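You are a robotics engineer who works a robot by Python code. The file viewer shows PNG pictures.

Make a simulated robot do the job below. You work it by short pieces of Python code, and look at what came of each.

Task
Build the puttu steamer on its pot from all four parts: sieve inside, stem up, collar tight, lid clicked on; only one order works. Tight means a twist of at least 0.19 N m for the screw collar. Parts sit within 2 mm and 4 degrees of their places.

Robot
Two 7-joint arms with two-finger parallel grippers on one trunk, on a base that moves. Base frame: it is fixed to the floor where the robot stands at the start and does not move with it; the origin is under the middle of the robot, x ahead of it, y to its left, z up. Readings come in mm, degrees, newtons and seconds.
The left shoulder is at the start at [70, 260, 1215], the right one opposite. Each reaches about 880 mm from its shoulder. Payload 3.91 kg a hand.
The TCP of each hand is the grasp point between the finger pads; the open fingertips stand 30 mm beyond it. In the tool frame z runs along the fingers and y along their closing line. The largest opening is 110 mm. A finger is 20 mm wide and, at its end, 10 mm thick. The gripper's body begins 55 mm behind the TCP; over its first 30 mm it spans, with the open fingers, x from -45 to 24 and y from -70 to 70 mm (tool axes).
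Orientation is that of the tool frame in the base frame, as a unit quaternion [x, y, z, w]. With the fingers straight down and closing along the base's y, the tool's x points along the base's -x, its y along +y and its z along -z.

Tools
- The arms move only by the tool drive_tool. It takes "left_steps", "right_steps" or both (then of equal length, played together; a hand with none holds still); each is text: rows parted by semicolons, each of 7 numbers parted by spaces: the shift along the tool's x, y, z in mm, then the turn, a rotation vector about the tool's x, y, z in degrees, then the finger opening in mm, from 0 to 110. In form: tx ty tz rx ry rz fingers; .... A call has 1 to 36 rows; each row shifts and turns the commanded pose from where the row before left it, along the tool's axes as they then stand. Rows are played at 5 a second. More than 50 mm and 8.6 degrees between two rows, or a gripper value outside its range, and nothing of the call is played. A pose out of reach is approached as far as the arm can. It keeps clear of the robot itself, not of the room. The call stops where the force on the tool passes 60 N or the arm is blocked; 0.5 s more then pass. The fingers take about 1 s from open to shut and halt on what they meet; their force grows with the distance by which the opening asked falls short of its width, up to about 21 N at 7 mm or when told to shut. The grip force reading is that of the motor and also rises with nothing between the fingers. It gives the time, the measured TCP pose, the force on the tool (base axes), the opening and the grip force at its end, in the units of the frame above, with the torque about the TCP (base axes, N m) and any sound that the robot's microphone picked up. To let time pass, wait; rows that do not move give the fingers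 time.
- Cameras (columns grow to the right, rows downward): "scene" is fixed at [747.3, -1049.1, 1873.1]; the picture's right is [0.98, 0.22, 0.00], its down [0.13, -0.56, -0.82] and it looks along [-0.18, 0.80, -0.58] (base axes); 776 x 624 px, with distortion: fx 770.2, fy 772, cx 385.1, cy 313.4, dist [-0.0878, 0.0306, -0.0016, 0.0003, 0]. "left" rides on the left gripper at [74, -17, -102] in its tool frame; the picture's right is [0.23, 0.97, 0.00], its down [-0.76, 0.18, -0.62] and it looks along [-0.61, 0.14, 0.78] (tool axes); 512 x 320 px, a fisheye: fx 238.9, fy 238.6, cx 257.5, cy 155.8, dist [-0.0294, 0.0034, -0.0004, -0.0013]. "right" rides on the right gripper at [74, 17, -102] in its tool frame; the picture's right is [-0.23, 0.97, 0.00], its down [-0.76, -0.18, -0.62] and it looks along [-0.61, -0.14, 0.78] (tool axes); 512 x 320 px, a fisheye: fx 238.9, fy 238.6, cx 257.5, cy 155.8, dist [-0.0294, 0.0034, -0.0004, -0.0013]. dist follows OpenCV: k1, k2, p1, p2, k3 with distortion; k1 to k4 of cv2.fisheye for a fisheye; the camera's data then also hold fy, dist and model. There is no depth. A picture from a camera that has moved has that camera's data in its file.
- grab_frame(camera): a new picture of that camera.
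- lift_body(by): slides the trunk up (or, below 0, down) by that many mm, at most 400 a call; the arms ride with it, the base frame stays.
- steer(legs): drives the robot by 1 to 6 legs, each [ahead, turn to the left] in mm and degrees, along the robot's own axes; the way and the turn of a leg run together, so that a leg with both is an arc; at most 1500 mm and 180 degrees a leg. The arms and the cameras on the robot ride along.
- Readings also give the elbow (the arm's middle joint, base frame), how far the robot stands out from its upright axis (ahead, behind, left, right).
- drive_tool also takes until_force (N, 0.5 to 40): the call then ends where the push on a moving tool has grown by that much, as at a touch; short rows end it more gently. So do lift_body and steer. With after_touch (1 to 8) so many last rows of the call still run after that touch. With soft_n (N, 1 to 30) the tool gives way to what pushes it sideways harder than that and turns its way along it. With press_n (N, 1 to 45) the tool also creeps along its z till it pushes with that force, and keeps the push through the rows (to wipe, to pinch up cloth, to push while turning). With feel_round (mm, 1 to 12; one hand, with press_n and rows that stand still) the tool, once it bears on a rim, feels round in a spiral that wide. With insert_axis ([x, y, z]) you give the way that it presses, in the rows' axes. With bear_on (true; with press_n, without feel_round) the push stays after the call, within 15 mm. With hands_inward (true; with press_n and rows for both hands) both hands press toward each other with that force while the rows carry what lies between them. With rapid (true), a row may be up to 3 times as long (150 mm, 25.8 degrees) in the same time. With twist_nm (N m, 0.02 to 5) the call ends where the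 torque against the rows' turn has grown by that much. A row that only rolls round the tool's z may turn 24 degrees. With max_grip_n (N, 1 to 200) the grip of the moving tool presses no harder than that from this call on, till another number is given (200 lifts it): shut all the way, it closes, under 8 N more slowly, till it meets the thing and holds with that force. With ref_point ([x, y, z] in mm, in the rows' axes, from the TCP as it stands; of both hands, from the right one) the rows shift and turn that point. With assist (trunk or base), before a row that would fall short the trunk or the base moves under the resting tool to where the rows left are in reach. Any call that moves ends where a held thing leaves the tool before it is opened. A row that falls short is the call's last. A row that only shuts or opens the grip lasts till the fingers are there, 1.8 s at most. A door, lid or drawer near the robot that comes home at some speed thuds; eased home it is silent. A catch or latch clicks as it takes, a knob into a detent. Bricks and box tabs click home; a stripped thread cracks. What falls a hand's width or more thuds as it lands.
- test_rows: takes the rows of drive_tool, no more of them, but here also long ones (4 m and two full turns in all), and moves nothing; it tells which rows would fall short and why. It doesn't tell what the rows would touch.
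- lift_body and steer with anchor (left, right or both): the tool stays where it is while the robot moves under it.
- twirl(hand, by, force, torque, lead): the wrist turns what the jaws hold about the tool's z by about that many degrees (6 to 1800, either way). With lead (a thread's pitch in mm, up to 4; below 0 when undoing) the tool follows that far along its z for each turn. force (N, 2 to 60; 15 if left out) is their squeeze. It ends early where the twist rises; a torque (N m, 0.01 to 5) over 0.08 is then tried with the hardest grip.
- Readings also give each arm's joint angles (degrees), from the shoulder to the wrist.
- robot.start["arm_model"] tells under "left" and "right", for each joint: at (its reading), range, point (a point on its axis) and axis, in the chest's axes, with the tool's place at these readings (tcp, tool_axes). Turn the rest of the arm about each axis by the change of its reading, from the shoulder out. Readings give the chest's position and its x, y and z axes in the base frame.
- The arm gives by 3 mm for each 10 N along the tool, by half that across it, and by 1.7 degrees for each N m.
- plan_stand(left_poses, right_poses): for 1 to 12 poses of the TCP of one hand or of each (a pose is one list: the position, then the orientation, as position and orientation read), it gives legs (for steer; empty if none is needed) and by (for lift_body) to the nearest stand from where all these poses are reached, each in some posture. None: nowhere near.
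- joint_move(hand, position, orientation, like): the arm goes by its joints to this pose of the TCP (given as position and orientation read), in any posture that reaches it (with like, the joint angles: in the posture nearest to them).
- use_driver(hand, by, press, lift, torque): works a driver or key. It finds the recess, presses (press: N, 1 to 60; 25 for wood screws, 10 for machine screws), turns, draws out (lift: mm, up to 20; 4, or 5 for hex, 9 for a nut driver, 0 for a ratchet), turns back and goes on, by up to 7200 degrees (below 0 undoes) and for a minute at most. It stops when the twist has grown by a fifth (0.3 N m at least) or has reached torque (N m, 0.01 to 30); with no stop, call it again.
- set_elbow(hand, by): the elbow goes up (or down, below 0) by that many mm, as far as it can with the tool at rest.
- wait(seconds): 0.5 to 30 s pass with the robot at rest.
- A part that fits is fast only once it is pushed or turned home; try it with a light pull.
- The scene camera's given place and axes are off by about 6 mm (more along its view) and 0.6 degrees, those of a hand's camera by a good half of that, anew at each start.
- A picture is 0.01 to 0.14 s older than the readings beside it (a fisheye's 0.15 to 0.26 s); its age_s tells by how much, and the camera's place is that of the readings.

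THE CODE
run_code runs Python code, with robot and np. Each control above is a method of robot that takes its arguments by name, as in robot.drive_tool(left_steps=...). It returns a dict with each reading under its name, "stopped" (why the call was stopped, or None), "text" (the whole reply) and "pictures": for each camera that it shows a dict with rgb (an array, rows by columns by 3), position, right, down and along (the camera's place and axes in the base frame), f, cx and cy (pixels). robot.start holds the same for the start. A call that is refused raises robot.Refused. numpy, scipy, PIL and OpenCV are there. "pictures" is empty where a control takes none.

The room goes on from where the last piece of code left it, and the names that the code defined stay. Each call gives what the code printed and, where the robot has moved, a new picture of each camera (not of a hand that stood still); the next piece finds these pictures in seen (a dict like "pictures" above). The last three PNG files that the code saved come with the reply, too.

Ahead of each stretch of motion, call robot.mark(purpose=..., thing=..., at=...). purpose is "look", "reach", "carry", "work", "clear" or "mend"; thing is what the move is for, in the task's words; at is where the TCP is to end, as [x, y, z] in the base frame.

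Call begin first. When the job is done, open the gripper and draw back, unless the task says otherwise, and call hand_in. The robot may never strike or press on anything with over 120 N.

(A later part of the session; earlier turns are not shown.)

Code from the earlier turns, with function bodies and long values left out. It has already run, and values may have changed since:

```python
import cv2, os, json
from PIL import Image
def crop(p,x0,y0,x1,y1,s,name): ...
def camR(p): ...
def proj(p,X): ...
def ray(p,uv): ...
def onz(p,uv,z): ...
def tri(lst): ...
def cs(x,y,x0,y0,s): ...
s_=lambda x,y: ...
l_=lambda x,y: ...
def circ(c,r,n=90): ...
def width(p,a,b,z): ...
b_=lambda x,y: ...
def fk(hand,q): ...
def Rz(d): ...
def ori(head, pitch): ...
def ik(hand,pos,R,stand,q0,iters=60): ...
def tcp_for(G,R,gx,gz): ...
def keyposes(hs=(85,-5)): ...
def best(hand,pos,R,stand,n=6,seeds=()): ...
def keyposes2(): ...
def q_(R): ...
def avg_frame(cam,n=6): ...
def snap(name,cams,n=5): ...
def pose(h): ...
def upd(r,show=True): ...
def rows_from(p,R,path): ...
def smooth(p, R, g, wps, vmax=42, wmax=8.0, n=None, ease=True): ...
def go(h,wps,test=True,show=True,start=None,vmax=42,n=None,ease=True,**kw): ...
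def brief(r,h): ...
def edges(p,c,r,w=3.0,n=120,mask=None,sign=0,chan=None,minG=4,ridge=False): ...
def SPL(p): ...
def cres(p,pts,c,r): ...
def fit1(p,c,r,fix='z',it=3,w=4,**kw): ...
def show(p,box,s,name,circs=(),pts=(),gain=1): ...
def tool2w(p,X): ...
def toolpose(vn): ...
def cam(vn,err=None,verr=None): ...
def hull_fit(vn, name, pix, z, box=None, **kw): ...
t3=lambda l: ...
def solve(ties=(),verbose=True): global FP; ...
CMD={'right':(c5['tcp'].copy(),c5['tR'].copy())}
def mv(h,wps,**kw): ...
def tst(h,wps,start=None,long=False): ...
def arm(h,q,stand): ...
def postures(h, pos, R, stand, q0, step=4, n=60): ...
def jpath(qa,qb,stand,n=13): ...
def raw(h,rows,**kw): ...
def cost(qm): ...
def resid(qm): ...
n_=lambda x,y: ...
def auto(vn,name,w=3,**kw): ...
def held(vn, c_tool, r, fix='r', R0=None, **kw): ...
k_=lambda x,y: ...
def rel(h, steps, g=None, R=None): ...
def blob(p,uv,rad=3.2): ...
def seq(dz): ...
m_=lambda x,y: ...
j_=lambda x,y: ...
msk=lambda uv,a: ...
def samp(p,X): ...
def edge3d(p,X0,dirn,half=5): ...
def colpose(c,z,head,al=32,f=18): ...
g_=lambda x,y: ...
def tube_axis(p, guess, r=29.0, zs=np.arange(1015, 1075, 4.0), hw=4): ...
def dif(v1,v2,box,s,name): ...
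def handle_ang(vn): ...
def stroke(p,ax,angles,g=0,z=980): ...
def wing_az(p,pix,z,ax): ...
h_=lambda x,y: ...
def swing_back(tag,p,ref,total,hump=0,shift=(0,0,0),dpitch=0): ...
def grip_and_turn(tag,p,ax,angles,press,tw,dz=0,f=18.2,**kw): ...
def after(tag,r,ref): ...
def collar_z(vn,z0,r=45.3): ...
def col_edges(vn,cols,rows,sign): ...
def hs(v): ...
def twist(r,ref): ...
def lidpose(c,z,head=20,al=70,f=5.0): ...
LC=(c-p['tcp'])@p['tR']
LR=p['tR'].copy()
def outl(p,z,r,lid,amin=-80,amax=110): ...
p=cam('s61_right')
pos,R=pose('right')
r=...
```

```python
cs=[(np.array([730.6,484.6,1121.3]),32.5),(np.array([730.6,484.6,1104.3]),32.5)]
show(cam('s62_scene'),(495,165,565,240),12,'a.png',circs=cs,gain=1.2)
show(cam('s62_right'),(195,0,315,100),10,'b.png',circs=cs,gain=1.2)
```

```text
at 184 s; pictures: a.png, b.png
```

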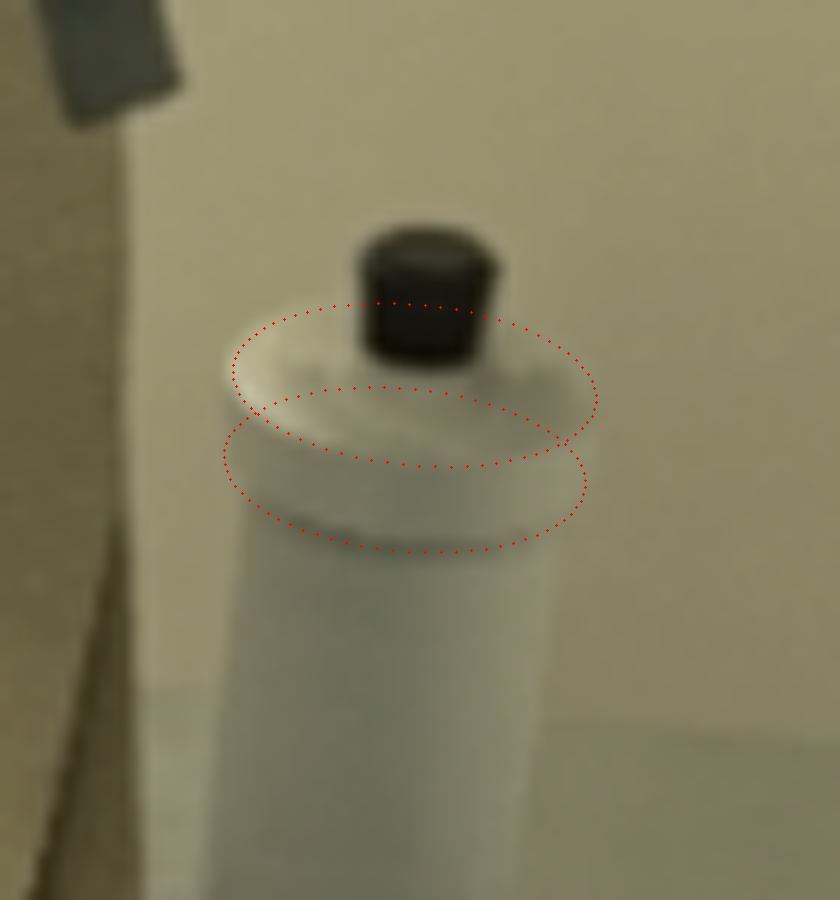

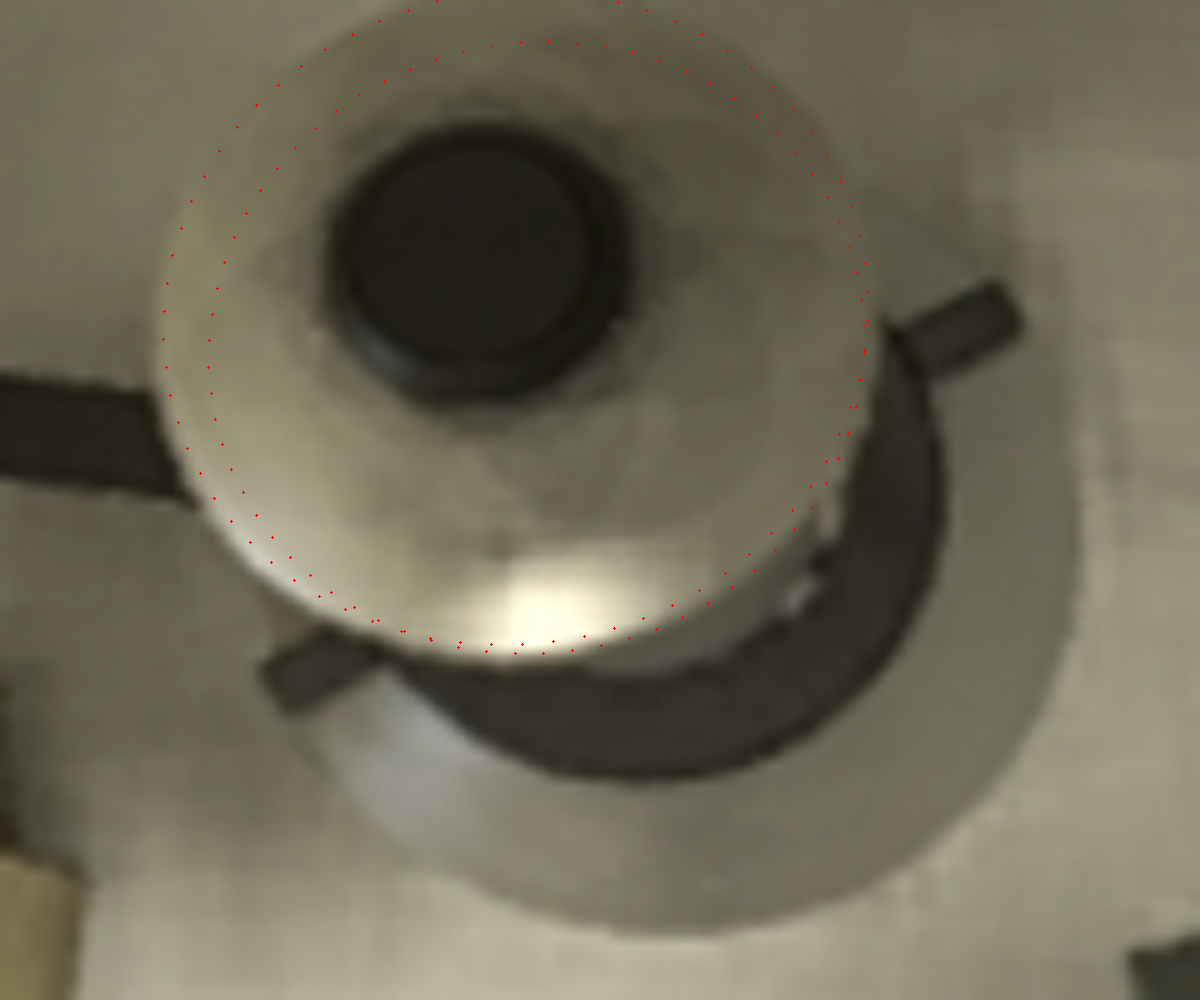

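Request:
hand_in()

```text
Handed in.
```

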